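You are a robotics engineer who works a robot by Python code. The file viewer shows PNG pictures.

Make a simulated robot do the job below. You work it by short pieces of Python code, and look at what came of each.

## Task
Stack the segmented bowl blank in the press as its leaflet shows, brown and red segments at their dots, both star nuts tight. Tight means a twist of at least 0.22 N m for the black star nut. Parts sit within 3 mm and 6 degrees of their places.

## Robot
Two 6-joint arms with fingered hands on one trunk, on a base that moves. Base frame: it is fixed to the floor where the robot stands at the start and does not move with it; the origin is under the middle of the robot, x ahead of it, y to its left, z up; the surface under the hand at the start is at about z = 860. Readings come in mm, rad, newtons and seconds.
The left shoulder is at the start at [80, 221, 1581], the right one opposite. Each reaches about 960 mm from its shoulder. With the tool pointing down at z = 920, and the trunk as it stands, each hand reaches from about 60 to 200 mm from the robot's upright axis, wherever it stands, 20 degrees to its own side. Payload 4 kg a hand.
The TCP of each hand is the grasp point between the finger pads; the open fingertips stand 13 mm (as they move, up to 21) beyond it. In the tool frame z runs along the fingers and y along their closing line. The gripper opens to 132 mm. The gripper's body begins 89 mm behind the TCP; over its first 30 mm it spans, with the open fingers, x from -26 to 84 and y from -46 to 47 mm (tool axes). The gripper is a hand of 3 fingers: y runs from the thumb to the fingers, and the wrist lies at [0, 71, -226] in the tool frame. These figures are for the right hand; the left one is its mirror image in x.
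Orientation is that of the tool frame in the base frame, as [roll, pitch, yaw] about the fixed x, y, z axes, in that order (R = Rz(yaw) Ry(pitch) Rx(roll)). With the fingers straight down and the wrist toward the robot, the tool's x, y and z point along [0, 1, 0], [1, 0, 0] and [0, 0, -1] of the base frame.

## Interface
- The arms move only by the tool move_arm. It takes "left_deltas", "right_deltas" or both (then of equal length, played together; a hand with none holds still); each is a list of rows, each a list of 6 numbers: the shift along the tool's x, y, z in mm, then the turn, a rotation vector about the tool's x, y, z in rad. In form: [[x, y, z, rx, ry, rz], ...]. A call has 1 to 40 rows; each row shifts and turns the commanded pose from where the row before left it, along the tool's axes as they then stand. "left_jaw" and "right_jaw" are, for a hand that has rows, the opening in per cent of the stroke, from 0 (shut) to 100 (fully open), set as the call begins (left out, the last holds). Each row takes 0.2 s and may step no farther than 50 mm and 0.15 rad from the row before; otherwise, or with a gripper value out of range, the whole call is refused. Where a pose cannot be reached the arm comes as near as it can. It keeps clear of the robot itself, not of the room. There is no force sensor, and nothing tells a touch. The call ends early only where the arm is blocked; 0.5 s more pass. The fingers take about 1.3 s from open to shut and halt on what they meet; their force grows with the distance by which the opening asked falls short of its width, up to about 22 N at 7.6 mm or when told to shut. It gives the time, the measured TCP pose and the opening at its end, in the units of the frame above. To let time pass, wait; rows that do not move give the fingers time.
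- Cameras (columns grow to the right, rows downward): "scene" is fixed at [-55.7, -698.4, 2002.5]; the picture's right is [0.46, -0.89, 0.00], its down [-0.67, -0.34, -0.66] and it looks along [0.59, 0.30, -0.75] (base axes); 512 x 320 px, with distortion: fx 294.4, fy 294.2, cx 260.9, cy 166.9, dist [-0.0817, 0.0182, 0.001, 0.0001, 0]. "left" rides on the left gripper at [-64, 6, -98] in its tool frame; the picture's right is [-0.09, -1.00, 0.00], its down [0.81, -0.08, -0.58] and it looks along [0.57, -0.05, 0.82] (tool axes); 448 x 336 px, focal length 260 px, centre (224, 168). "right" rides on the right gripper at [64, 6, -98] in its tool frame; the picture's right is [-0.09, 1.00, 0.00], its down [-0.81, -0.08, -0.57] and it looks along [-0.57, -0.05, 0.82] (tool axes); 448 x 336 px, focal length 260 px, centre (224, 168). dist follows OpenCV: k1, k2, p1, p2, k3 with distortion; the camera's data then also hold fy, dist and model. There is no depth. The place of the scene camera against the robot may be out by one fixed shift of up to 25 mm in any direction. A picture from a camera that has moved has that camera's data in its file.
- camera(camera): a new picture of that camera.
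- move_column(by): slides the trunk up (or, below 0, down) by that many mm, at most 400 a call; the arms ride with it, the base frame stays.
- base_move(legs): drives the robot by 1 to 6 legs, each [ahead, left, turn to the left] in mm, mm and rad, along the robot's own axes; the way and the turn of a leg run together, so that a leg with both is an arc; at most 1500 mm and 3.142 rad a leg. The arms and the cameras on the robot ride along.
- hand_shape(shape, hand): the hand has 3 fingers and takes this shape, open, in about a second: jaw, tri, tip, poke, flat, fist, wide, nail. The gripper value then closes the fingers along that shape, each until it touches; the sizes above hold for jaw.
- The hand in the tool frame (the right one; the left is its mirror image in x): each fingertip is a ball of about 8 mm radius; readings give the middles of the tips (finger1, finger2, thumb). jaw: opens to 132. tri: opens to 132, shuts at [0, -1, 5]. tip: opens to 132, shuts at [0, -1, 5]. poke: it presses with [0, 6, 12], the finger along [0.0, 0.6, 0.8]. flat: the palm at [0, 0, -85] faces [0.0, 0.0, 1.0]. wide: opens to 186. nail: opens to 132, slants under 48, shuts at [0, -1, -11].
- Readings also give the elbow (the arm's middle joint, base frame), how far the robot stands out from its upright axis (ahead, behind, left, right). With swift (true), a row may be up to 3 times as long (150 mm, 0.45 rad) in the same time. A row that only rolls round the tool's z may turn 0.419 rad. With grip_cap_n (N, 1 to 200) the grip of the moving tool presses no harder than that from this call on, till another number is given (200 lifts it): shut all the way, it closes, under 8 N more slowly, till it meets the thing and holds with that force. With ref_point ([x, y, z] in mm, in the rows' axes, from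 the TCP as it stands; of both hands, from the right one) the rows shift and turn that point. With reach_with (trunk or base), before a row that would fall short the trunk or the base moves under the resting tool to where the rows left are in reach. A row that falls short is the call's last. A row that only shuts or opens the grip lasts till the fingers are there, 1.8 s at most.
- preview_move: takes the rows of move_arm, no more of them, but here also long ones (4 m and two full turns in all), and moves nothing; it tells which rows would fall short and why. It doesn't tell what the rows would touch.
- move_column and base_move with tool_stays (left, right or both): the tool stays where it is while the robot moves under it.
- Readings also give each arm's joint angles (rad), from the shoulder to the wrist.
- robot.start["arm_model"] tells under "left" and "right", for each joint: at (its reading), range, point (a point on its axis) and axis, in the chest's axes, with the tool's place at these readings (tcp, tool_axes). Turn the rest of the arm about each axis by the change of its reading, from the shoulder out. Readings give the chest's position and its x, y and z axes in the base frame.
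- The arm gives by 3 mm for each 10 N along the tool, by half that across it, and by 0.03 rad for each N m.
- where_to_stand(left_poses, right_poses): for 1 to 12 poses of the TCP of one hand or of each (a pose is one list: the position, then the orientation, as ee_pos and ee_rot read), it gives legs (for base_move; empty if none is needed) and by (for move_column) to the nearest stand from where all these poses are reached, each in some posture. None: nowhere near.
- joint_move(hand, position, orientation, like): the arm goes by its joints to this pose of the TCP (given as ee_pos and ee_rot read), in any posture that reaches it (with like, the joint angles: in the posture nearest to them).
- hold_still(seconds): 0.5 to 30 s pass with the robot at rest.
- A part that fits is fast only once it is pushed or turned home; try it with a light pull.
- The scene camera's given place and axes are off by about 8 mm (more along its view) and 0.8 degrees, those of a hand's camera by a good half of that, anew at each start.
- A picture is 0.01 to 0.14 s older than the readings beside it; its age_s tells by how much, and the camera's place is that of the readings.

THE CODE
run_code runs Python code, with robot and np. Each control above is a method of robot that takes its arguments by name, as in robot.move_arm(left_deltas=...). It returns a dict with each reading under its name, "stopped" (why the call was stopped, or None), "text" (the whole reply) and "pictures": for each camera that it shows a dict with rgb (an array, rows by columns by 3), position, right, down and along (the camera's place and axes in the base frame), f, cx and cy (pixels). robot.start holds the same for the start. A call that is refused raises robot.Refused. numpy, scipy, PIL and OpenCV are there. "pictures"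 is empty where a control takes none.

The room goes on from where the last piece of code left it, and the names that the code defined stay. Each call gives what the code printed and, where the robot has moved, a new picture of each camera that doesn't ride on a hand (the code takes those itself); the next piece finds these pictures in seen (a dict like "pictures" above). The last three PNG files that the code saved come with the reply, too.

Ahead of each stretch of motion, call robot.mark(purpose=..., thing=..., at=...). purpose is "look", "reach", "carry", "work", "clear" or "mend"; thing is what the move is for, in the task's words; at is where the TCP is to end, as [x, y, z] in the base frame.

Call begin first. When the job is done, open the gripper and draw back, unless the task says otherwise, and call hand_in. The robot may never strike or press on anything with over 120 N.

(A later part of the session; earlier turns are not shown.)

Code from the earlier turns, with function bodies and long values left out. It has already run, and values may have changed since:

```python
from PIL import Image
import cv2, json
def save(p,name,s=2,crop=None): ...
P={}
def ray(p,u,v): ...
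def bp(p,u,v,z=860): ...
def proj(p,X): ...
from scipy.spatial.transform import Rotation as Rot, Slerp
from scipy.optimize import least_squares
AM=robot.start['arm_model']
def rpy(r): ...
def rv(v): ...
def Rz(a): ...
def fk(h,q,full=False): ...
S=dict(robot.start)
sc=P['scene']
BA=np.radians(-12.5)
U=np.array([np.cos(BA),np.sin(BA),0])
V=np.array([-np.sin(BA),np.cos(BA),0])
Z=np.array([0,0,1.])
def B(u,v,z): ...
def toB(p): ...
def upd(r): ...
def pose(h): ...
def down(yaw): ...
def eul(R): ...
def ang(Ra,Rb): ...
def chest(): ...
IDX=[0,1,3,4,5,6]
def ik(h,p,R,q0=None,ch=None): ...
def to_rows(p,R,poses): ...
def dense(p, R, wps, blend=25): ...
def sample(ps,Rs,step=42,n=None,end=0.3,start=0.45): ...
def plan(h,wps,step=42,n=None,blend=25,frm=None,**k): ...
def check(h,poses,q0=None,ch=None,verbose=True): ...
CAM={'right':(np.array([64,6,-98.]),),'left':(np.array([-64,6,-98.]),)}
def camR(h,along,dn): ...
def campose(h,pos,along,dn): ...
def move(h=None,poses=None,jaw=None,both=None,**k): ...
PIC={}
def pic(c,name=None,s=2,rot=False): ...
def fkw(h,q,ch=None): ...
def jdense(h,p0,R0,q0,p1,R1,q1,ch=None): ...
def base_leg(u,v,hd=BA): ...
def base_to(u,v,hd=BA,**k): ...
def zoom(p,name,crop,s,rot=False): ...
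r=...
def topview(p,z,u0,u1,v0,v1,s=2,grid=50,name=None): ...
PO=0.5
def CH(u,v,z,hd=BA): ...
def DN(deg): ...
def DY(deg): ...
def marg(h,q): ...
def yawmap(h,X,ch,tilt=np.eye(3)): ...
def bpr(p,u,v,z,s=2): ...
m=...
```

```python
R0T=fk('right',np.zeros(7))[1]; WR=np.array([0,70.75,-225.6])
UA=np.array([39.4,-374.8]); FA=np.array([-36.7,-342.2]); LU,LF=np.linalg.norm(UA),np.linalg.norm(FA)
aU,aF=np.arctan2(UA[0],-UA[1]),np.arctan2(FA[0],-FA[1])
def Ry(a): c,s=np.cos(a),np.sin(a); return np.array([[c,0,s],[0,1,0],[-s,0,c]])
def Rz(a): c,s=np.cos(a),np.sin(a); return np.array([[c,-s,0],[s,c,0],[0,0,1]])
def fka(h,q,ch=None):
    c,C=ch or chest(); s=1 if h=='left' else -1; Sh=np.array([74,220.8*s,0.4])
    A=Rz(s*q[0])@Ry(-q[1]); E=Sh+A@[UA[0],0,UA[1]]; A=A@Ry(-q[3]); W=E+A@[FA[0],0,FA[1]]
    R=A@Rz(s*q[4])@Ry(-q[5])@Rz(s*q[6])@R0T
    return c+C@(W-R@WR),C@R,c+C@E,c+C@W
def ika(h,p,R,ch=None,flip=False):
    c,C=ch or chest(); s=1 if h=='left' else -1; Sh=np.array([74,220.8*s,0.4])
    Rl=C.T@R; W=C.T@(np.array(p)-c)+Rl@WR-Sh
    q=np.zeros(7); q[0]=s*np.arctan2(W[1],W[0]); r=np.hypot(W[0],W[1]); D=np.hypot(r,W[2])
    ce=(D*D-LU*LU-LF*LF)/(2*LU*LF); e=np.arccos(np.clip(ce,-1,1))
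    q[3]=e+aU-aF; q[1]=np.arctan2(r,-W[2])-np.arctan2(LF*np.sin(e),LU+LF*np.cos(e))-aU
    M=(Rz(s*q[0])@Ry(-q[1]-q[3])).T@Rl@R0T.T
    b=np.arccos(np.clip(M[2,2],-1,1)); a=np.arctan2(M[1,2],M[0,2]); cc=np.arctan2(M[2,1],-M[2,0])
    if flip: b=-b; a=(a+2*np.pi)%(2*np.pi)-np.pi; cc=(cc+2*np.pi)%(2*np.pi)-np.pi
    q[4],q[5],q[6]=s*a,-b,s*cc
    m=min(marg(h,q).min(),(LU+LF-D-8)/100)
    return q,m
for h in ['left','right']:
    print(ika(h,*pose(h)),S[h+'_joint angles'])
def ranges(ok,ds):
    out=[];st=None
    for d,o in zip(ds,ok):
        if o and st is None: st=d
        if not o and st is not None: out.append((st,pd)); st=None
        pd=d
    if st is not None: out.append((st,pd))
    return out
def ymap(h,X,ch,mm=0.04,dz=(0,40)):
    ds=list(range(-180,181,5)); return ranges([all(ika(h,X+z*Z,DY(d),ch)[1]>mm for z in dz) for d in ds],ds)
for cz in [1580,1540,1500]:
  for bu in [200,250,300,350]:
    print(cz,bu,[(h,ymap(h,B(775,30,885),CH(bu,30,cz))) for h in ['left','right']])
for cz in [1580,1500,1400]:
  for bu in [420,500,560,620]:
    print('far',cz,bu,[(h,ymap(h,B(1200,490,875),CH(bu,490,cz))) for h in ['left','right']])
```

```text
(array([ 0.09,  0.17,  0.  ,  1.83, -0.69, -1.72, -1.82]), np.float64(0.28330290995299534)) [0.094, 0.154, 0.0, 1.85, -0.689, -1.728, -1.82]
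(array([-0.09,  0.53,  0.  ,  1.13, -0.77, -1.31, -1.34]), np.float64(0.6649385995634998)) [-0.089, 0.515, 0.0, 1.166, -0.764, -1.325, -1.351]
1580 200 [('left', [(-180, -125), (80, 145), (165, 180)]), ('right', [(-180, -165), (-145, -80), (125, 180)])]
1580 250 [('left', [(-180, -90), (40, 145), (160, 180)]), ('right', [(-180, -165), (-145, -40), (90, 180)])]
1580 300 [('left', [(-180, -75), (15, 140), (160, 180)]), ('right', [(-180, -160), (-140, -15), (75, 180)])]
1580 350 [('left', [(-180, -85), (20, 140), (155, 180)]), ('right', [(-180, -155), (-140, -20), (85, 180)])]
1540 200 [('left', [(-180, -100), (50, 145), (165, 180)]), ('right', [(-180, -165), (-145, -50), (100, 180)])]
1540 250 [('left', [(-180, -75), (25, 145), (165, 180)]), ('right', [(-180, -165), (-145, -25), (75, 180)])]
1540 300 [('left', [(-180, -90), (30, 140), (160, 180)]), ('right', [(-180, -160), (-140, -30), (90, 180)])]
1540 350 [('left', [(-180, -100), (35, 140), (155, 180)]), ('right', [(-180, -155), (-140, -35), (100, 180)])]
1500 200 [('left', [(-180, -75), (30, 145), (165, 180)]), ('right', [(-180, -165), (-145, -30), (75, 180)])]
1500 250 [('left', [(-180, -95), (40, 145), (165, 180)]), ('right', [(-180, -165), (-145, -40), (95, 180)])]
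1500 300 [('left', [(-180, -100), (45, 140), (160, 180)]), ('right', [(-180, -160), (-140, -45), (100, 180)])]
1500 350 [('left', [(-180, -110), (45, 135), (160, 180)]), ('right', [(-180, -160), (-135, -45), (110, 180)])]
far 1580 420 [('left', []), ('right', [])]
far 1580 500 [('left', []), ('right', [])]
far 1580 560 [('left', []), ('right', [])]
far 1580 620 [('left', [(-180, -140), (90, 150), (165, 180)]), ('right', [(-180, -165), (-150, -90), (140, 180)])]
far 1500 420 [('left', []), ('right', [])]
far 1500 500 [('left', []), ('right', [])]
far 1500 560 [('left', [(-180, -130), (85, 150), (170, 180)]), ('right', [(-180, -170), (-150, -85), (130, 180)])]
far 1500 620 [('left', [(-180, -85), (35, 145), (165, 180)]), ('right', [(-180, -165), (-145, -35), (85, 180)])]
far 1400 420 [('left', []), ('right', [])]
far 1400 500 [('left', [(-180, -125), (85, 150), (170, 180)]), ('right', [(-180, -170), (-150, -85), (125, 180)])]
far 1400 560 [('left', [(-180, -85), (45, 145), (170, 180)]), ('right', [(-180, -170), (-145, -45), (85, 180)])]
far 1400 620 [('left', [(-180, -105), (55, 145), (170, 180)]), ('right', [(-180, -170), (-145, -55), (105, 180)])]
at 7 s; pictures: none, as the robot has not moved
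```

```python
OBS={'table':[645,1290,-1150,2800,860],'wall':[1283,1500,-2000,3000,2500],'rwall':[-500,1500,-1500,-1130,2500],
 'bowl':[895,1035,345,490,925],'clock':[965,1040,-435,-365,930],'chuck':[715,905,-775,-585,945],'knob':[940,990,-115,-65,945],
 'rodL':[768,782,133,147,950],'rodR':[768,782,-87,-73,950],'tray':[925,1085,875,1040,892]}
for i in range(6):
    OBS['leaf%d'%i]=[1072+i*27,1280,-497,-60,860+(i+1)*46.5]; OBS['leafb%d'%i]=[1072+i*27,1280,1200,1640,860+(i+1)*46.5]
    OBS['samp%d'%i]=[1055+i*25,1250,655,865,860+(i+1)*40]
def hand_pts(h,w=40):
    s=1 if h=='right' else -1; y=w/2+9
    L=[((0,-y,4),8),((12,y,5),8),((-12,y,5),8)]
    for z,yy in [(-20,max(y+8,36)),(-45,max(y+6,44)),(-70,44)]:
        L+=[((0,-yy,z),12),((13,yy,z),13),((-13,yy,z),13)]
    L+=[((0,-20,-105),30),((0,20,-105),30),((s*64,6,-104),24),((s*55,10,-130),24),((0,5,-145),42),((0,35,-185),48),((0,71,-226),66)]
    return np.array([l[0] for l in L],float),np.array([l[1] for l in L],float)
def clearance(h,p,R,ch=None,w=40,skip=()):
    L,r=hand_pts(h,w); X=p+L@R.T
    q,_=ika(h,p,R,ch); _,_,E,W=fka(h,q,ch)
    X=np.vstack([X]+[W+(E-W)*t for t in (.25,.5,.75,1)]); r=np.r_[r,50,45,55,72]
    Xb=np.c_[X@U,X@V,X[:,2]]; best=(1e9,None)
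    for n,(u0,u1,v0,v1,zt) in OBS.items():
        if n in skip: continue
        d=np.sqrt(np.maximum(0,np.maximum(u0-Xb[:,0],Xb[:,0]-u1))**2+np.maximum(0,np.maximum(v0-Xb[:,1],Xb[:,1]-v1))**2+np.maximum(0,Xb[:,2]-zt)**2)-r
        if d.min()<best[0]: best=(d.min(),n,int(d.argmin()))
    return best
def jseg(h,a,b,ch=None):
    qa,_=ika(h,*a,ch); qb,_=ika(h,*b,ch)
    return [fka(h,qa+(qb-qa)*s,ch)[:2] for s in np.linspace(0,1,41)[1:]]
def check(h,poses,ch=None,w=40,skip=(),verbose=True,frm=None):
    q,_=ika(h,*(frm or pose(h)),ch); dq=0; mg=9; cl=(1e9,); 
    for i,(p,R) in enumerate(poses):
        q2,m=ika(h,p,R,ch); dq=max(dq,abs(q2-q).max()); q=q2; mg=min(mg,m)
        c=clearance(h,p,R,ch,w,skip)
        if c[0]<cl[0]: cl=c+(i,)
    if verbose: print(h,'rows',len(poses),'dq %.2f margin %.2f'%(dq,mg),'clear %.0f'%cl[0],cl[1:],'q',np.round(q[IDX],2).tolist())
    return dq<0.45 and mg>0.0 and cl[0]>0
def preview(items):
    a={h+'_deltas':to_rows(*pose(h),ps) for h,ps in items.items()}
    tx=robot.preview_move(**a)['text']; ok='every row is in reach' in tx
    if not ok: print(tx)
    return ok
a=plan('right',[(B(940,-230,1060),rv(V*-0.2)@DY(110)),(B(800,-90,1010),DY(150))]); ok=check('right',a,w=132)
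if ok and preview({'right':a}):
    robot.mark(purpose='reach',thing='brown segment',at=B(714,-195,880).tolist())
    move('right',a); pic('right','r3',3)
    topview(PIC['r3'],875,670,880,-120,180,4.5,name='a.png')
```

```text
right rows 11 dq 0.12 margin 0.54 clear 55 ('rodR', 1, 8) q [-0.51, 0.12, 1.63, -0.6, -1.38, -2.1]
right t 10.1 atB [ 800.61  -89.33 1010.1 ] err [0.61 0.67 0.1 ] 0.007 w 131.9
at 10 s; pictures: scene, r3.png, a.png
```

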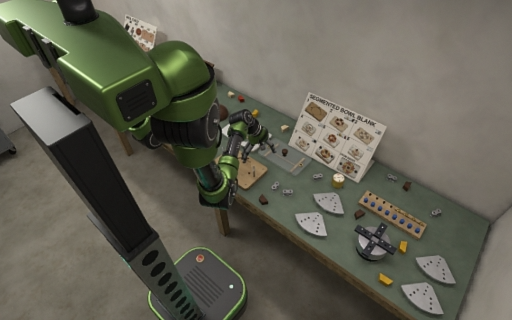

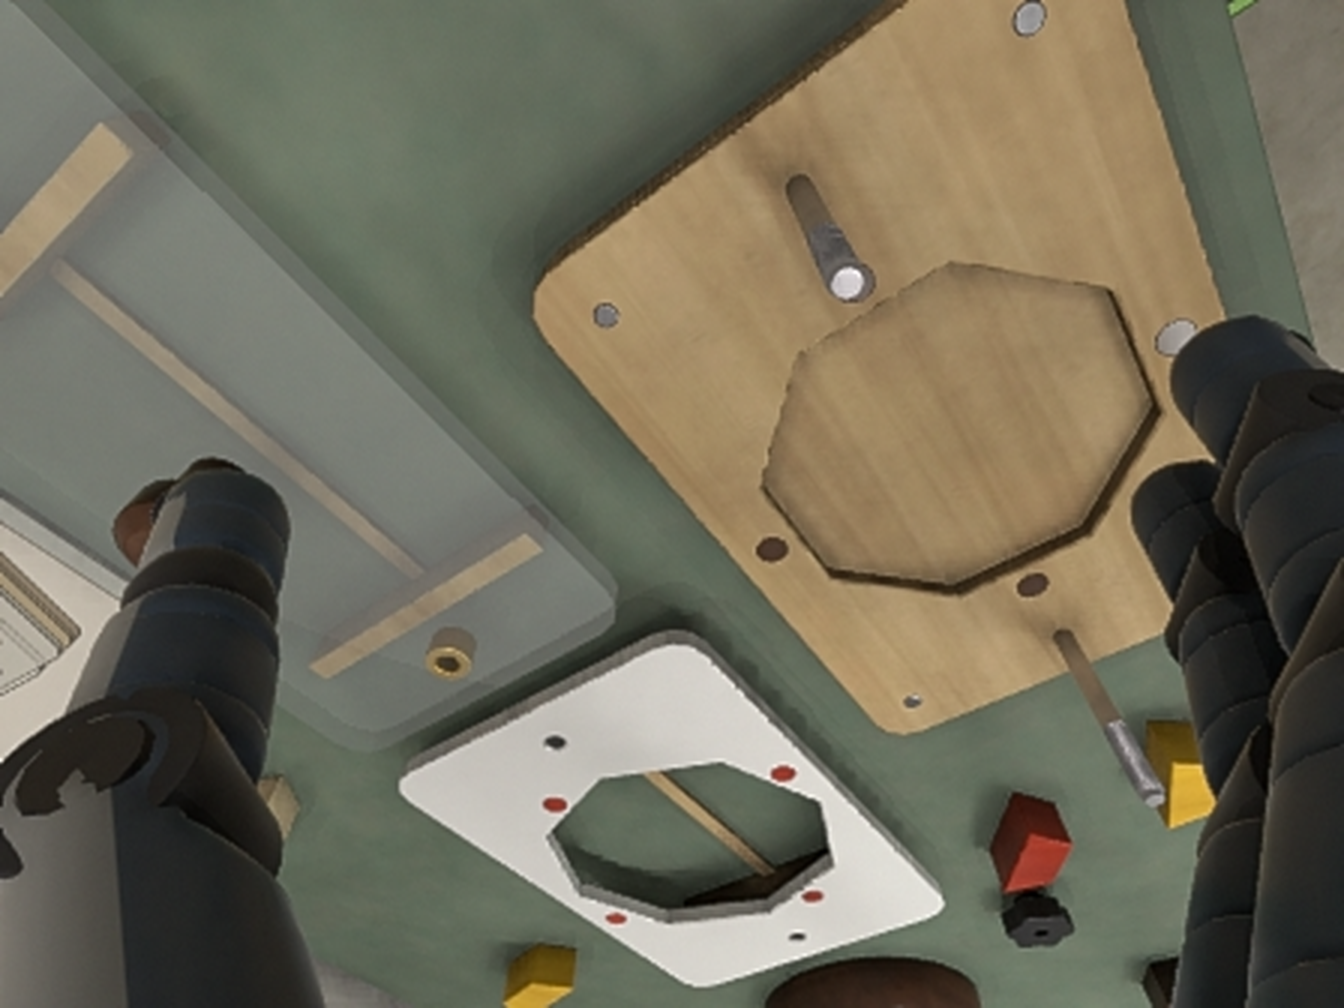

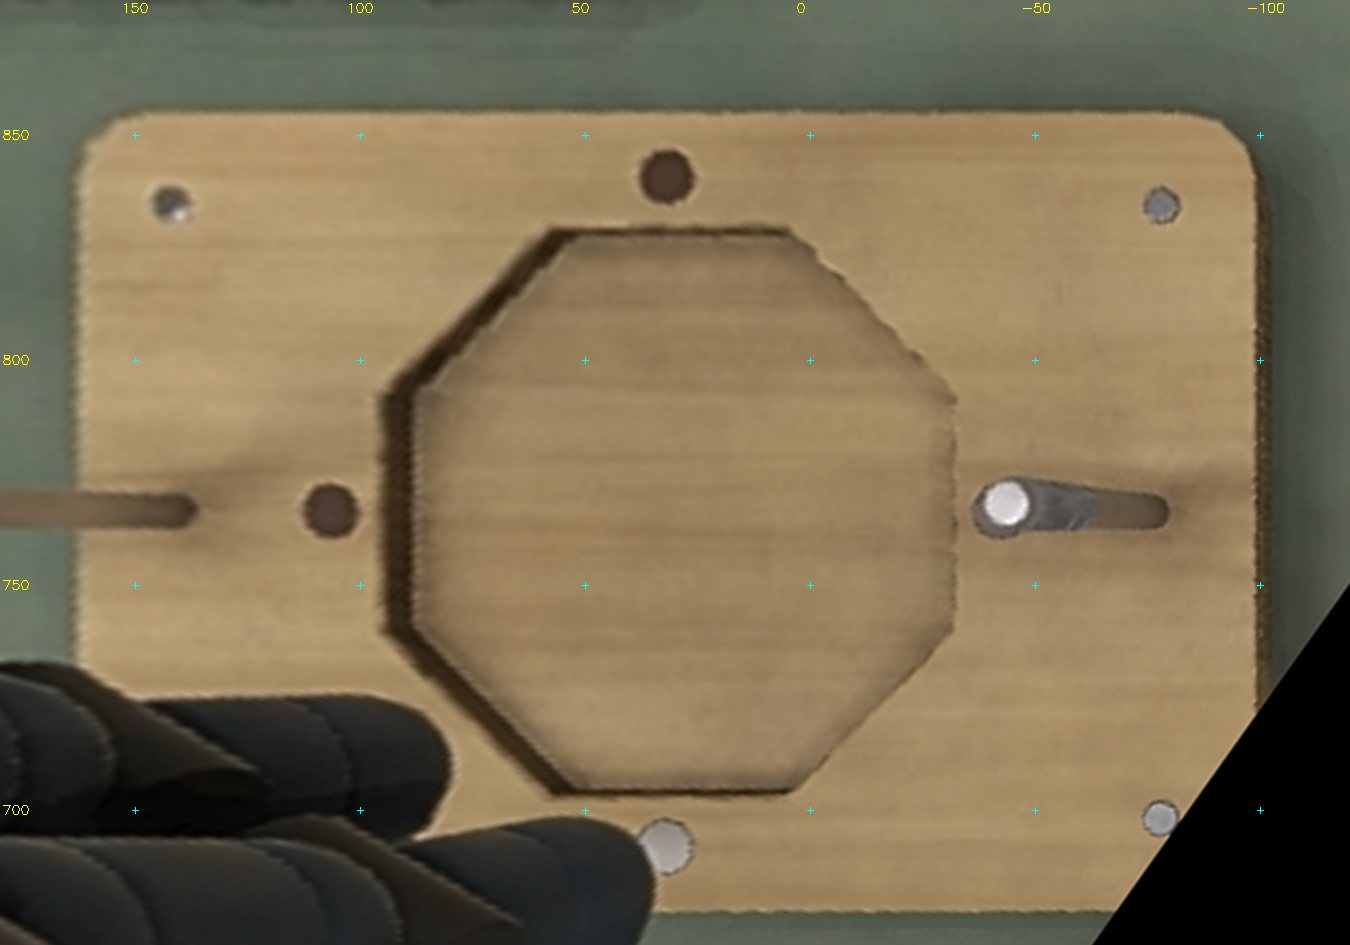

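```python
from scipy.ndimage import map_coordinates, gaussian_filter
T8=np.tan(np.pi/8)
RB=np.array([U,V,Z]).T     # bench -> base
def seg_verts(dim):
    Lo,W,H=dim; Li=Lo-2*W*T8     # local: x outward normal, y tangent, z up, origin bottom middle
    b=np.array([[W/2,-Lo/2,0],[W/2,Lo/2,0],[-W/2,Li/2,0],[-W/2,-Li/2,0]])
    return np.vstack([b,b+[0,0,H]])
def seg_world(x,dim): # x=(u,v,theta_deg,z0)
    return (seg_verts(dim)@Rz(np.radians(x[2])).T+[x[0],x[1],x[3]])@RB.T
FACES=[(4,5,6,7),(3,2,1,0),(0,1,5,4),(1,2,6,5),(2,3,7,6),(3,0,4,7)]
def vis_edges(Vw,cam,mincos=0.08):
    E=set()
    for f in FACES:
        n=np.cross(Vw[f[1]]-Vw[f[0]],Vw[f[2]]-Vw[f[1]]); n/=np.linalg.norm(n); d=cam-Vw[list(f)].mean(0)
        if n@d/np.linalg.norm(d)>mincos:
            for i in range(4): E.add(tuple(sorted((f[i],f[(i+1)%4]))))
    return sorted(E)
def pj(p,X):
    d=np.atleast_2d(X)-p['position']; z=d@p['along']
    return np.c_[d@p['right']/z*p['f']+p['cx'],d@p['down']/z*p['f']+p['cy']]
def getf(p):
    if '_f' not in p:
        p['_f']=np.stack([gaussian_filter(np.sqrt(p['rgb'][...,c].astype(float)+5)*16,0.6) for c in range(3)],-1)
    return p['_f']
def samp(p,xy):
    f=getf(p); return np.stack([map_coordinates(f[...,c],[xy[...,1]-PO,xy[...,0]-PO],order=1,mode='nearest') for c in range(3)],-1)
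def fingermask(p):
    if '_m' not in p:
        im=cv2.GaussianBlur(p['rgb'],(3,3),0).astype(float); r,g,b=im[...,0],im[...,1],im[...,2]
        m=((im.max(2)<88)&(r<1.22*b+3)&(g<1.12*b+4)).astype(np.uint8)
        m=cv2.morphologyEx(m,cv2.MORPH_OPEN,np.ones((5,5),np.uint8)); m=cv2.morphologyEx(m,cv2.MORPH_CLOSE,np.ones((7,7),np.uint8))
        n,lab=cv2.connectedComponents(m); keep=np.unique(lab[-30:]); m=np.isin(lab,keep[keep>0]).astype(np.uint8)
        p['_m']=cv2.dilate(m,np.ones((7,7),np.uint8))
    return p['_m']
def find_edges(p,A,Bp,rad,ming=3.0,mask=True,sp=2.5):
    # A,Bp: 3D ends. returns fractions along, measured image points, normals, strength
    a,b=pj(p,A)[0],pj(p,Bp)[0]; L=np.linalg.norm(b-a)
    if L<6 or L>2000 or min((A-p['position'])@p['along'],(Bp-p['position'])@p['along'])<10: return None
    n=max(2,int(L/sp)); m=min(0.3,2.5/L); t=np.linspace(m,1-m,n); c=pj(p,A+(Bp-A)*t[:,None]); e=(b-a)/L; nn=np.array([-e[1],e[0]])
    o=np.arange(-rad-.5,rad+.51,.25); xy=c[:,None]+o[None,:,None]*nn
    v=sum(samp(p,xy+e*k) for k in(-1,0,1))/3; g=np.linalg.norm(v[:,4:]-v[:,:-4],axis=2); oo=o[2:-2]
    gs=g*np.exp(-0.5*(oo/(rad*0.9))**2); i=gs.argmax(1); r=np.arange(n)
    for _ in range(6):
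        i=np.clip(i,1,len(oo)-2); i=i+np.where(g[r,i+1]>g[r,i],1,np.where(g[r,i-1]>g[r,i],-1,0))
    ok=(i>0)&(i<len(oo)-1); i=np.clip(i,1,len(oo)-2)
    den=g[r,i-1]-2*g[r,i]+g[r,i+1]; off=oo[i]+0.125*np.clip((g[r,i-1]-g[r,i+1])/np.minimum(den,-1e-6),-2,2)
    q=c+off[:,None]*nn; H,W=p['rgb'].shape[:2]
    ok&=(g[r,i]>ming)&(q[:,0]>3)&(q[:,0]<W-3)&(q[:,1]>3)&(q[:,1]<H-3)
    if mask: ok&=fingermask(p)[np.clip(q[:,1].astype(int),0,H-1),np.clip(q[:,0].astype(int),0,W-1)]==0
    if not ok.any(): return None
    return t[ok],q[ok],nn,g[r,i][ok]
def edgefit(pics,edges_of,x0,free,rads=(8,5,3,2,1.5),prior=None,ming=3.0,mask=True):
    # edges_of(x,pic,key=None)-> dict key:(A,B)
    x=np.array(x0,float); free=list(free)
    for rad in rads:
        ob=[]
        for p in pics:
            for k,(A,Bp) in edges_of(x,p,None).items():
                f=find_edges(p,A,Bp,rad,ming,mask)
                if f: ob.append((p,k)+f)
        def res(y):
            xx=x.copy(); xx[free]=y; out=[]; cache={}
            for p,k,t,q,nn,g in ob:
                if id(p) not in cache: cache[id(p)]=edges_of(xx,p,[o[1] for o in ob if o[0] is p])
                A,Bp=cache[id(p)][k]; out.append((pj(p,A+(Bp-A)*t[:,None])-q)@nn*np.minimum(1,g/12))
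            if prior: out.append(prior(xx))
            return np.concatenate(out)
        s=least_squares(res,x[free],loss='cauchy',f_scale=max(0.35,rad/5)); x[free]=s.x
    return x,dict(n=len(s.fun),med=np.median(abs(s.fun)),ob=ob,J=s.jac)
def seg_edges(x,p,keys):
    Vw=seg_world(x[:4],x[4:7]); return {k:(Vw[k[0]],Vw[k[1]]) for k in (keys or vis_edges(Vw,p['position']))}
def overlay(p,lines,name,s=6,pad=25,ob=None,box=None):
    pts=np.array([pj(p,np.array(l)) for l in lines]); H,W=p['rgb'].shape[:2]
    lo=np.maximum(pts.reshape(-1,2).min(0)-pad,0).astype(int); hi=np.minimum(pts.reshape(-1,2).max(0)+pad,[W,H]).astype(int)
    if box: lo,hi=np.array(box[:2]),np.array(box[2:])
    s=min(s,1100/(hi-lo).max())
    im=cv2.resize(np.ascontiguousarray(p['rgb'][lo[1]:hi[1],lo[0]:hi[0]]),None,fx=s,fy=s,interpolation=cv2.INTER_CUBIC)
    for a,b in pts: cv2.line(im,tuple((((a-lo)*s-.5)*16).astype(int).tolist()),tuple((((b-lo)*s-.5)*16).astype(int).tolist()),(0,255,255),1,cv2.LINE_AA,4)
    for o in ob or []:
        if o[0] is p:
            for q in o[3]: cv2.circle(im,tuple(((q-lo)*s).astype(int).tolist()),1,(255,0,255),-1)
    if name: Image.fromarray(im).save(name)
    return im
x,i=edgefit([P['right']],seg_edges,[703,-210,-16,860,50,26,20],[0,1,2,4,5,6]); print(x,i['n'],i['med'])
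overlay(P['right'],list(seg_edges(x,P['right'],None).values()),'a.png',8,ob=i['ob']);
```

```text
[ 701.62 -205.92  -15.96  860.     49.57   25.87   25.57] 90 0.07986719314137011
at 10 s; pictures: a.png
```

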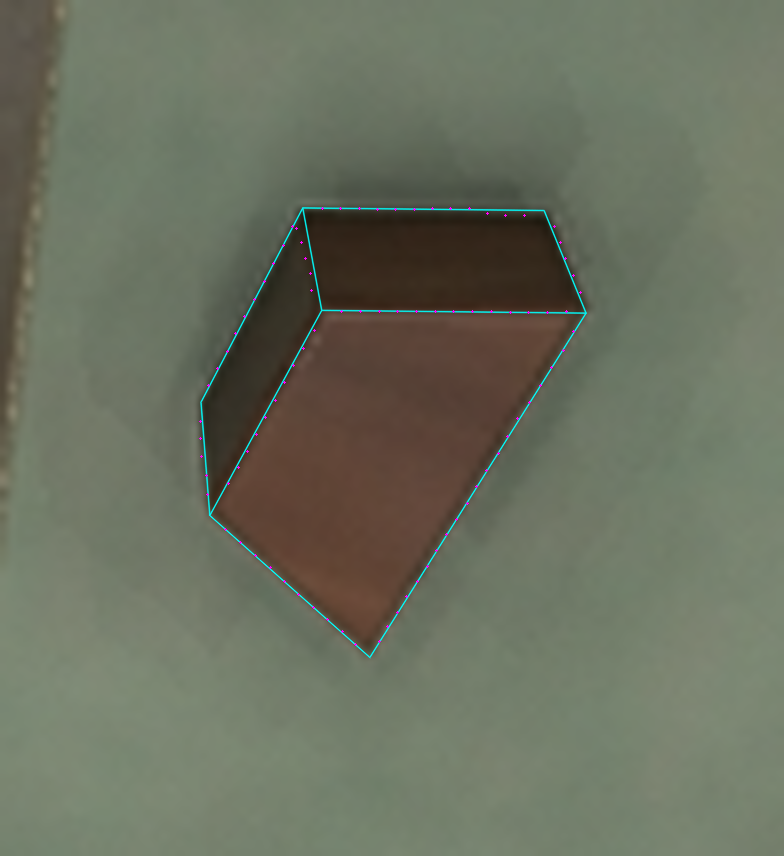

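```python
a=plan('right',[(B(740,-185,985),DY(160)),(B(702,-206,935),DY(164))]); ok=check('right',a,w=132)
if ok and preview({'right':a}):
    move('right',a,jaw=42); pic('right','r4',3); print(S['right_fingertips'])
    x,i=edgefit([PIC['r4']],seg_edges,[701.6,-205.9,-16,860,49.6,25.9,25.6],[0,1,2,4,5,6],rads=(12,8,5,3,2,1.5)); print(x,i['n'],i['med'])
    overlay(PIC['r4'],list(seg_edges(x,PIC['r4'],None).values()),'a.png',8,ob=i['ob']);
```

```text
right rows 7 dq 0.09 margin 0.57 clear 57 ('rodR', 2, 0) q [-0.28, -0.27, 1.8, -0.43, -0.96, -2.44]
right t 12.1 atB [ 700.66 -207.67  935.4 ] err [-1.34 -1.67  0.4 ] 0.007 w 54.2
[[11.7, 34.7, 5.7], [-12.3, 36.0, 5.3], [0.2, -36.7, 3.9]]
[ 699.4  -209.39  -17.56  860.     39.1    18.81   27.1 ] 46 0.11496695961086892
at 12 s; pictures: scene, r4.png, a.png
```

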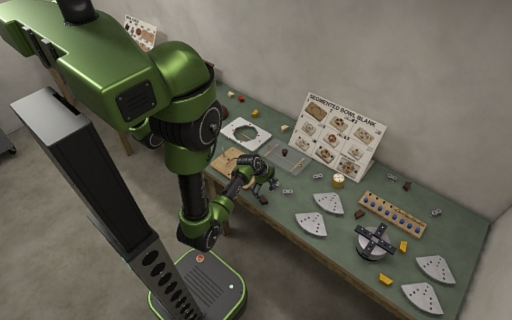

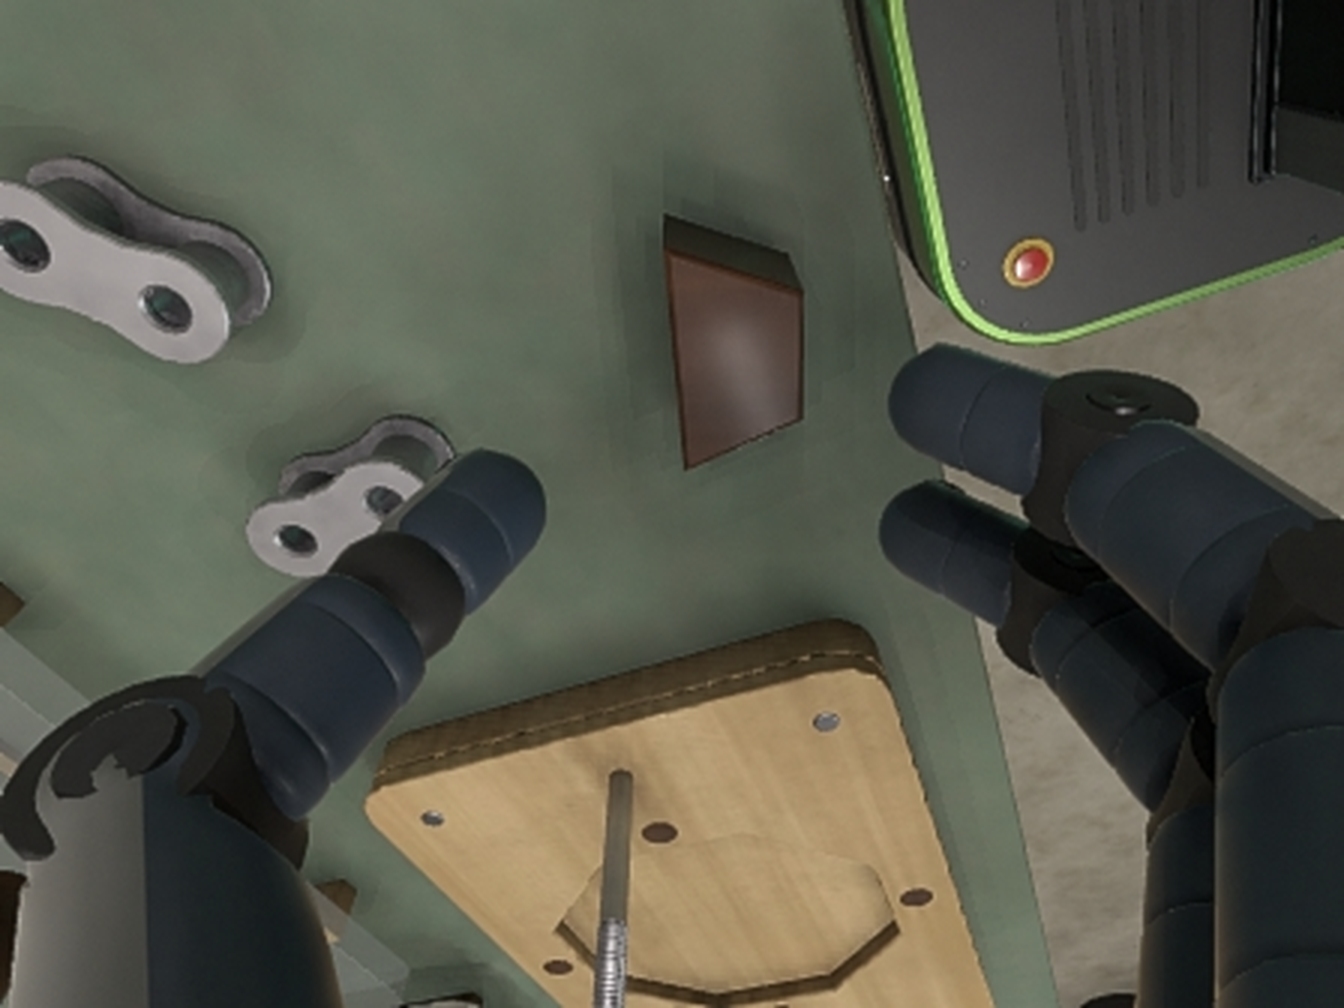

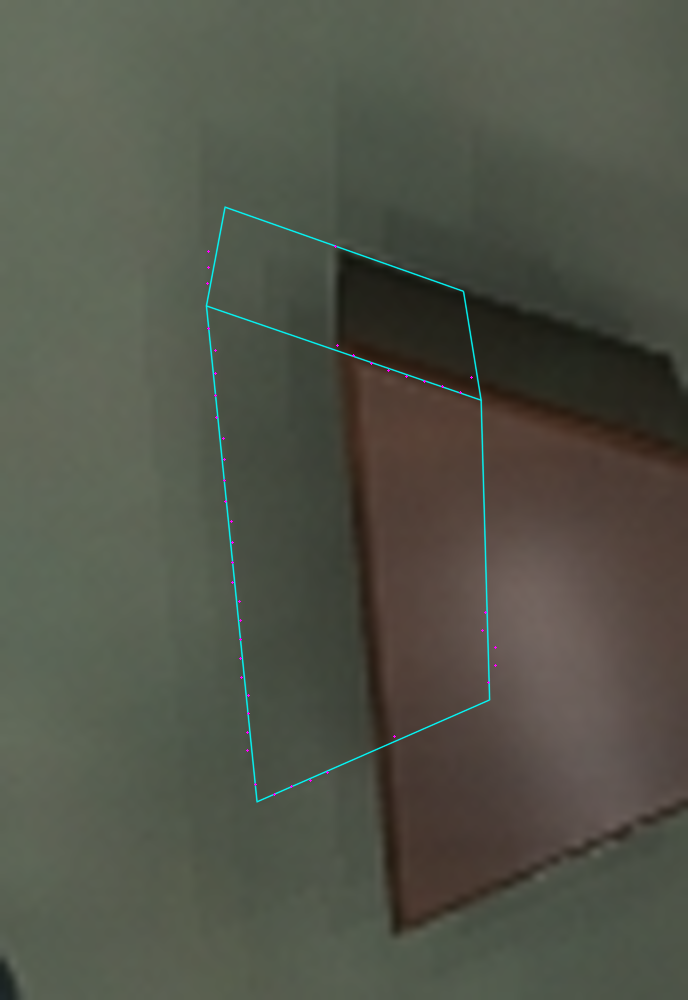

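```python
def nomcam(h):
    s=1 if h=='right' else -1
    al=np.array([-0.572*s,-0.0535,0.818]); ri=np.array([-0.0925,0.9957*s,0]); al/=np.linalg.norm(al); ri-=al*(ri@al); ri/=np.linalg.norm(ri)
    return np.array([64.*s,6,-98]),np.array([ri,np.cross(al,ri),al]).T
for n,h in [('l1','left'),('l2','left'),('r1','right'),('r2','right'),('r3','right'),('r4','right')]:
    pc=PIC[n]; p,R=pc['tcp']; Rc=R.T@np.array([pc['right'],pc['down'],pc['along']]).T
    print(n,R.T@(pc['position']-p),1000*Rot.from_matrix(Rc@nomcam(h)[1].T).as_rotvec())
def toolpic(p,h,he=np.zeros(6)):
    t,R=nomcam(h); R=rv(he[3:])@R
    return dict(rgb=p['rgb'],position=t+he[:3],right=R[:,0],down=R[:,1],along=R[:,2],f=p['f'],cx=p['cx'],cy=p['cy'])
def ball_outline(p,c,r,n=48):
    d=c-p['position']; D=np.linalg.norm(d); d/=D; a=np.cross(d,[0,0,1.]); a/=np.linalg.norm(a); b=np.cross(d,a)
    t=np.linspace(0,2*np.pi,n+1); rr=r*np.sqrt(1-(r/D)**2)
    return c-d*r*r/D+rr*(np.cos(t)[:,None]*a+np.sin(t)[:,None]*b)
def showtips(p,h,tips,name,he=np.zeros(6),r=8):
    tp=toolpic(p,h,he); L=[]
    for c in tips:
        o=ball_outline(tp,np.array(c,float),r); L+=list(zip(o[:-1],o[1:]))
    return overlay(tp,L,name,3,box=(0,60,448,260))
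PIC['r4']['tips']=S['right_fingertips']
ims=[showtips(PIC['r4'],'right',S['right_fingertips'],None),showtips(PIC['r3'],'right',robot.start['right_fingertips'],None),showtips(PIC['l2'],'left',robot.start['left_fingertips'],None)]
Image.fromarray(np.vstack(ims)).save('a.png')
```

```text
l1 [-63.6    4.81 -97.09] [ 0.2   0.52 -0.65]
l2 [-63.56   4.64 -97.59] [ 1.16  1.65 -0.42]
r1 [ 64.2    5.16 -98.28] [-0.29  0.42  0.96]
r2 [ 65.66   8.01 -98.07] [-0.69 -2.78  1.26]
r3 [ 63.62   5.81 -97.68] [-1.48 -0.24 -0.43]
r4 [ 62.96   6.21 -98.24] [-0.17 -1.36  0.09]
at 12 s; pictures: a.png
```

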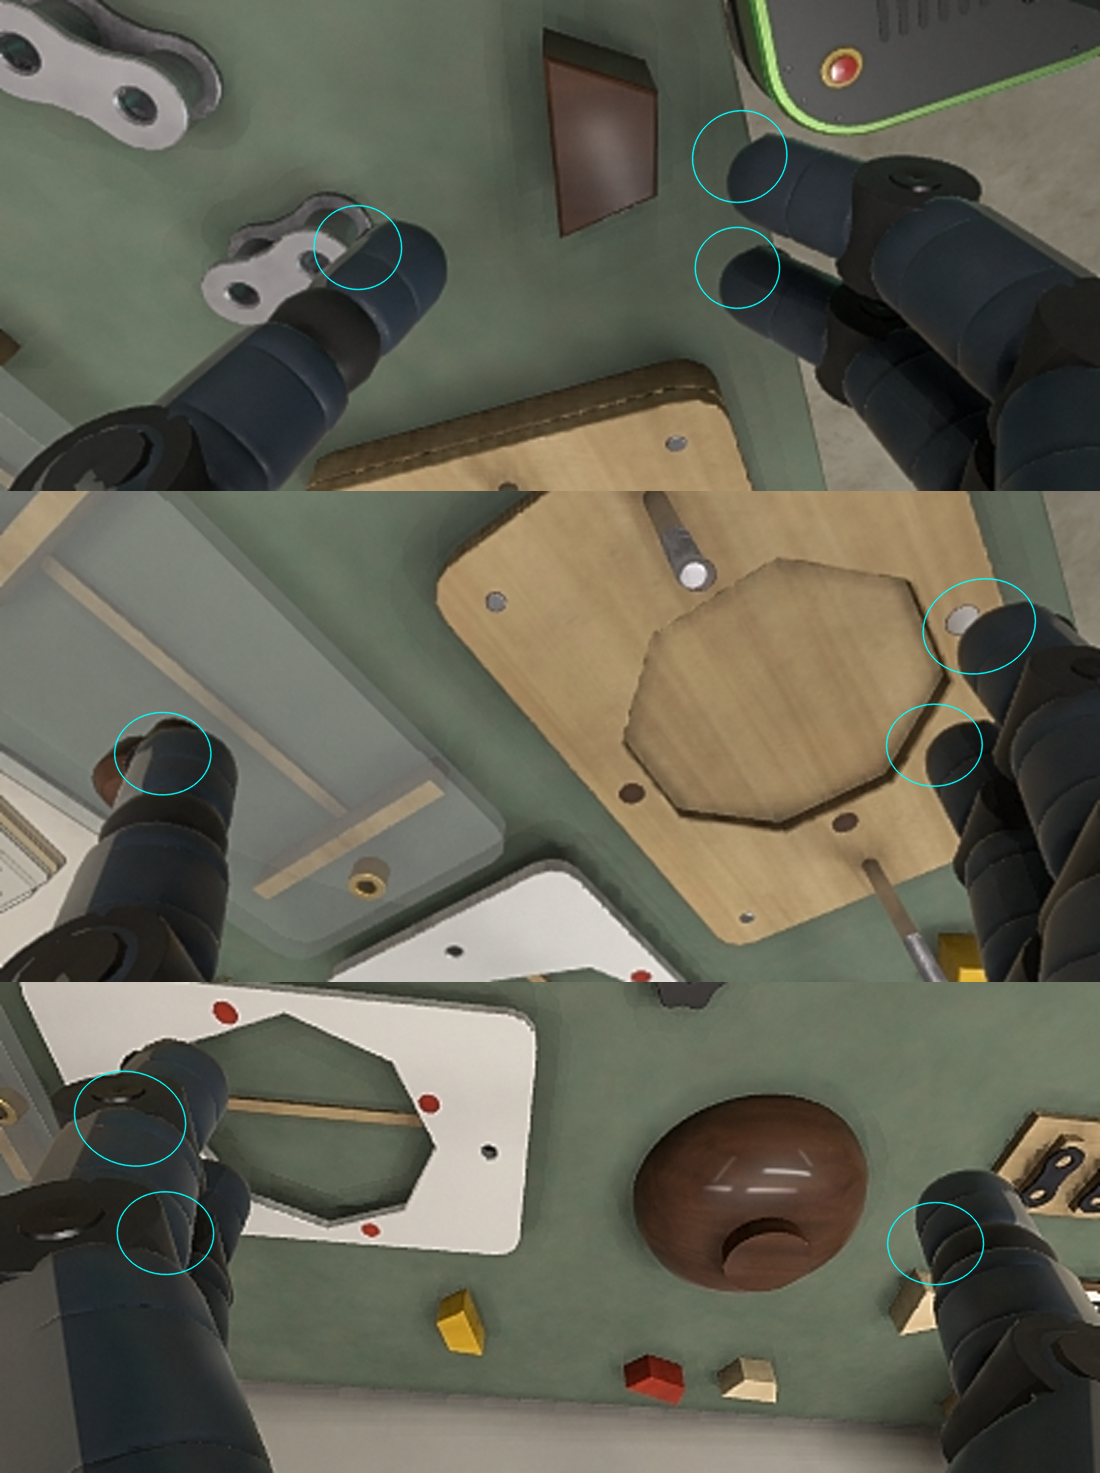

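```python
def line(A,Bp,n,m=0.08):
    A,Bp=np.array(A,float),np.array(Bp,float); t=np.linspace(m,1-m,n)[:,None]; d=(Bp-A)/np.linalg.norm(Bp-A)
    return A+(Bp-A)*t,np.tile(d,(n,1))
def circ(c,r,n):
    t=np.arange(n)*2*np.pi/n; return np.array(c,float)+r*np.c_[np.cos(t),np.sin(t),0*t],np.c_[-np.sin(t),np.cos(t),0*t]
def pack(L):
    # L: list of ((X,T),n1,n2): visible if either face normal looks at the camera
    return (np.vstack([l[0][0] for l in L]),np.vstack([l[0][1] for l in L]),
      np.vstack([np.broadcast_to(np.array(l[1],float),l[0][0].shape) for l in L]),np.vstack([np.broadcast_to(np.array(l[2],float),l[0][0].shape) for l in L]))
def m_seg(d):
    Vv=seg_verts(d); N={}
    for f in FACES:
        n=np.cross(Vv[f[1]]-Vv[f[0]],Vv[f[2]]-Vv[f[1]]); n/=np.linalg.norm(n)
        for i in range(4): N.setdefault(tuple(sorted((f[i],f[(i+1)%4]))),[]).append(n)
    return pack([(line(Vv[a],Vv[b],18 if (a,b) in[(0,1),(4,5)] else 11),*N[(a,b)]) for a,b in sorted(N)])
def octo(a,depth,ph):
    L=[]
    for k in range(8):
        R=Rz(ph+k*np.pi/4); A,Bp=R@[a,-a*T8,0],R@[a,a*T8,0]
        L+=[(line(A,Bp,14),Z,Z),(line(A-depth*Z,Bp-depth*Z,10,0.15),-R[:,0],-R[:,0])]
    return L
def rect(a,b,r,z=0,n=24):
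    return [(line([s*a,-b+r,z],[s*a,b-r,z],n,0.02),Z,Z) for s in(1,-1)]+[(line([-a+r,s*b,z],[a-r,s*b,z],n*2//3,0.02),Z,Z) for s in(1,-1)]
def m_press(d):
    a,dep,rd,r1,sx,sy,r2,bx,by=d
    L=octo(a,dep,0)+[(circ(Rz(k*np.pi/2)@[rd,0,0],r1,16),Z,Z) for k in range(4)]
    L+=[(circ([i*sx,j*sy,0],r2,12),Z,Z) for i in(1,-1) for j in(1,-1)]+rect(bx,by,18)
    return pack(L)
def m_plate(d):
    a,dep,rd,r1,hy,r2,bx,by=d
    L=octo(a,dep,np.pi/8)+[(circ(Rz(k*np.pi/2+np.pi/8)@[rd,0,0],r1,16),Z,Z) for k in range(4)]
    L+=[(circ([0,j*hy,0],r2,12),Z,Z) for j in(1,-1)]+rect(bx,by,18)
    return pack(L)
def objT(x): # u,v,z,yaw_deg,(tilt rx, ry in deg)
    R=RB@Rz(np.radians(x[3]))
    if len(x)>4: R=R@rv(np.radians([x[4],x[5],0]))
    return RB@np.array(x[:3],float),R
def world(m,x):
    t,R=objT(x); return m[0]@R.T+t,m[1]@R.T,m[2]@R.T,m[3]@R.T
def visible(p,w,mc=0.1):
    d=p['position']-w[0]; d/=np.linalg.norm(d,axis=1)[:,None]
    ok=(np.maximum((d*w[2]).sum(1),(d*w[3]).sum(1))>mc)&(-d@p['along']>0.3)
    c=pj(p,w[0]); H,W=p['rgb'].shape[:2]; ok&=(c[:,0]>4)&(c[:,0]<W-4)&(c[:,1]>4)&(c[:,1]<H-4)
    ci=np.clip(np.nan_to_num(c),0,[W-1,H-1]).astype(int)
    if not p.get('nomask'): ok&=fingermask(p)[ci[:,1],ci[:,0]]==0
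    e=pj(p,w[0]+0.2*w[1])-c; e/=np.linalg.norm(e,axis=1)[:,None]+1e-9
    return ok,c,e
def detect(p,w,rad,ming=4,sel=None):
    ok,c,e=visible(p,w)
    if sel is not None: ok&=sel
    idx=np.where(ok)[0]; c,e=c[idx],e[idx]; nn=np.c_[-e[:,1],e[:,0]]
    if not len(idx): return idx,c,nn,np.zeros(0)
    o=np.arange(-rad-.5,rad+.51,.25); xy=c[:,None]+o[None,:,None]*nn[:,None]
    v=sum(samp(p,xy+e[:,None]*k) for k in(-.8,0,.8))/3; g=np.linalg.norm(v[:,4:]-v[:,:-4],axis=2); oo=o[2:-2]
    i=(g*np.exp(-0.5*(oo/(rad*0.9))**2)).argmax(1); r=np.arange(len(idx))
    for _ in range(6):
        i=np.clip(i,1,len(oo)-2); i=i+np.where(g[r,i+1]>g[r,i],1,np.where(g[r,i-1]>g[r,i],-1,0))
    k=(i>0)&(i<len(oo)-1); i=np.clip(i,1,len(oo)-2)
    den=g[r,i-1]-2*g[r,i]+g[r,i+1]; off=oo[i]+0.125*np.clip((g[r,i-1]-g[r,i+1])/np.minimum(den,-1e-6),-2,2)
    k&=g[r,i]>ming
    return idx[k],(c+off[:,None]*nn)[k],nn[k],np.minimum(1,g[r,i][k]/15)
def coarse(p,m,x,span=16,st=1.5,yaws=(0,),sel=None):
    f=np.stack([gaussian_filter(getf(p)[...,c],0.9) for c in range(3)],-1); gy,gx=np.gradient(f,axis=(0,1)); best=(-1,x); H,W=f.shape[:2]
    g=np.arange(-span,span+.01,st); du,dv=[a.ravel() for a in np.meshgrid(g,g)]; D=du[:,None]*U+dv[:,None]*V
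    fm=1-fingermask(p)
    for dy in yaws:
        xx=np.array(x,float); xx[3]+=dy; w=world(m,xx); ok,c,e=visible(p,w)
        if sel is not None: ok&=sel
        X=w[0][ok]; e=e[ok]
        if len(X)<5: continue
        c=pj(p,(X[None]+D[:,None]).reshape(-1,3)).reshape(len(D),-1,2); ci=np.clip(c,0,[W-1,H-1]).astype(int)
        s=np.linalg.norm(gx[ci[...,1],ci[...,0]]*-e[None,:,1,None]+gy[ci[...,1],ci[...,0]]*e[None,:,0,None],axis=2)
        s=(np.minimum(s,14)*fm[ci[...,1],ci[...,0]]).mean(1); j=s.argmax()
        if s[j]>best[0]: xx[0]+=du[j]; xx[1]+=dv[j]; best=(s[j],xx)
    return best[1]
def fit(pics,mf,dim,x,free=(0,1,3),dfree=(),rads=(4,3,2,1.5),sel=None,prior=None):
    x=np.array(x,float); dim=np.array(dim,float); free,dfree=list(free),list(dfree); m=mf(dim)
    for rad in rads:
        w=world(m,x); ob=[detect(p,w,rad,sel=sel(p,w) if callable(sel) else sel) for p in pics]
        def res(y):
            xx=x.copy(); xx[free]=y[:len(free)]; mm=m
            if dfree: dd=dim.copy(); dd[dfree]=y[len(free):]; mm=mf(dd)
            t,R=objT(xx); X=mm[0]@R.T+t
            return np.concatenate([((pj(p,X[i])-q)*nn).sum(1)*g for p,(i,q,nn,g) in zip(pics,ob)]+([prior(xx)] if prior else []))
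        s=least_squares(res,np.r_[x[free],dim[dfree]],loss='cauchy',f_scale=max(0.3,rad/6)); x[free]=s.x[:len(free)]; dim[dfree]=s.x[len(free):]; m=mf(dim)
    return x,dim,dict(n=len(s.fun),inl=int((abs(s.fun)<0.5).sum()),med=round(float(np.median(abs(s.fun))),3),ob=ob,w=world(m,x))
def show(p,ws,name=None,s=6,pad=15,box=None,mx=1000):
    if not isinstance(ws,list): ws=[ws]
    cs=[]; 
    for w in ws: ok,c,e=visible(p,w); cs.append((c[ok],e[ok]))
    c=np.vstack([a for a,_ in cs]); e=np.vstack([a for _,a in cs]); H,W=p['rgb'].shape[:2]
    if box: lo,hi=np.array(box[:2]),np.array(box[2:])
    else: lo=np.maximum(c.min(0)-pad,0).astype(int); hi=np.minimum(c.max(0)+pad,[W,H]).astype(int)
    s=min(s,mx/(hi-lo).max()); im=cv2.resize(np.ascontiguousarray(p['rgb'][lo[1]:hi[1],lo[0]:hi[0]]),None,fx=s,fy=s,interpolation=cv2.INTER_CUBIC)
    for a,b in zip(c,e):
        a=(a-lo)*s-.5; cv2.line(im,tuple(((a-b*2)*16).astype(int).tolist()),tuple(((a+b*2)*16).astype(int).tolist()),(0,255,255),1,cv2.LINE_AA,4)
    if name: Image.fromarray(im).save(name)
    return im
def tile(ims,name,cols=None):
    cols=cols or len(ims); rows=[ims[i:i+cols] for i in range(0,len(ims),cols)]; out=[]
    for r in rows:
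        H=max(i.shape[0] for i in r); out.append(np.hstack([np.pad(i,((0,H-i.shape[0]+4),(0,4),(0,0))) for i in r]))
    W=max(o.shape[1] for o in out); Image.fromarray(np.vstack([np.pad(o,((0,0),(0,W-o.shape[1]),(0,0))) for o in out])).save(name)
PIC['r0']=P['right']; PIC['r0']['tcp']=(np.array(robot.start['right_ee_pos']),rpy(robot.start['right_ee_rot']))
DPRESS=[63.5,6.5,74.5,6,68.3,110,3.8,89,131]; DPLATE=[64,8,74,5.5,108,4.5,83,125]; D1=[50,26,26]
OB={}; ims=[]
x,DPRESS,i=fit([PIC['r3']],m_press,DPRESS,[766.5,32,875,0,0,0],(0,1,3,4,5),range(9)); print(x,DPRESS,i['n'],i['med']); OB['press','r3']=i['ob'][0]; ims.append(show(PIC['r3'],i['w'],mx=700))
for n in ['r1','r4']:
    x=coarse(PIC[n],m_press(DPRESS),[768,32,875,0,0,0],20,1.5,(-1,0,1))
    x,_,i=fit([PIC[n]],m_press,DPRESS,x,range(6),rads=(6,4,3,2,1.5)); print(n,x,i['n'],i['med']); OB['press',n]=i['ob'][0]; ims.append(show(PIC[n],i['w'],mx=700))
x=coarse(PIC['r4'],m_seg(D1),[695,-206,860,-16],16,1,(-3,0,3)); x,d,i=fit([PIC['r4']],m_seg,D1,x,dfree=range(3)); print(x,d,i['n'],i['med']); OB['b1','r4']=i['ob'][0]; ims.append(show(PIC['r4'],i['w']))
x,d,i=fit([PIC['r0']],m_seg,D1,[701.6,-205.9,860,-16],dfree=range(3)); print(x,d,i['n'],i['med']); OB['b1','r0']=i['ob'][0]
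tile(ims,'a.png',2); ims=[]
x=coarse(PIC['l2'],m_plate(DPLATE),[963,165,890,0,0,0],20,1.5); x,DPLATE,i=fit([PIC['l2']],m_plate,DPLATE,x,(0,1,3,4,5),range(8),rads=(6,4,3,2,1.5)); print(x,DPLATE,i['n'],i['med']); OB['plate','l2']=i['ob'][0]; ims.append(show(PIC['l2'],i['w'],mx=700))
for n in ['r1','r3']:
    x=coarse(PIC[n],m_plate(DPLATE),[968,165,890,0,0,0],20,1.5); x,_,i=fit([PIC[n]],m_plate,DPLATE,x,range(6),rads=(6,4,3,2,1.5)); print(n,x,i['n'],i['med']); OB['plate',n]=i['ob'][0]; ims.append(show(PIC[n],i['w'],mx=700))
tile(ims,'b.png',2)
```

```text
[766.17  31.05 875.     0.09   0.54  -0.02] [ 63.28   6.78  74.44   5.86  68.21 109.3    4.02  88.85 129.91] 299 0.157
r1 [771.07  28.96 875.08   0.24   0.39  -0.33] 140 0.168
r4 [770.1   35.86 878.79   0.02   0.03   0.2 ] 234 0.214
numpy/_core/fromnumeric.py:3860: RuntimeWarning: Mean of empty slice.
  return _methods._mean(a, axis=axis, dtype=dtype,
numpy/_core/_methods.py:144: RuntimeWarning: invalid value encountered in scalar divide
  ret = ret.dtype.type(ret / rcount)
[29492.03 -8583.69   860.     -15.89] [  -387.42 -59971.16   -948.11] 0 nan
[ 701.64 -205.99  860.    -15.89] [49.77 26.11 25.39] 104 0.133
[960.82 164.65 890.    -0.42  -0.01   0.39] [ 65.31   7.47  73.51   5.47 105.35   0.    81.25 122.33] 225 0.171
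r1 [961.68 153.84 898.46  -0.    -0.16   0.11] 249 0.155
r3 [961.82 152.64 897.32   0.    -0.04   0.11] 320 0.214
at 12 s; pictures: a.png, b.png
```

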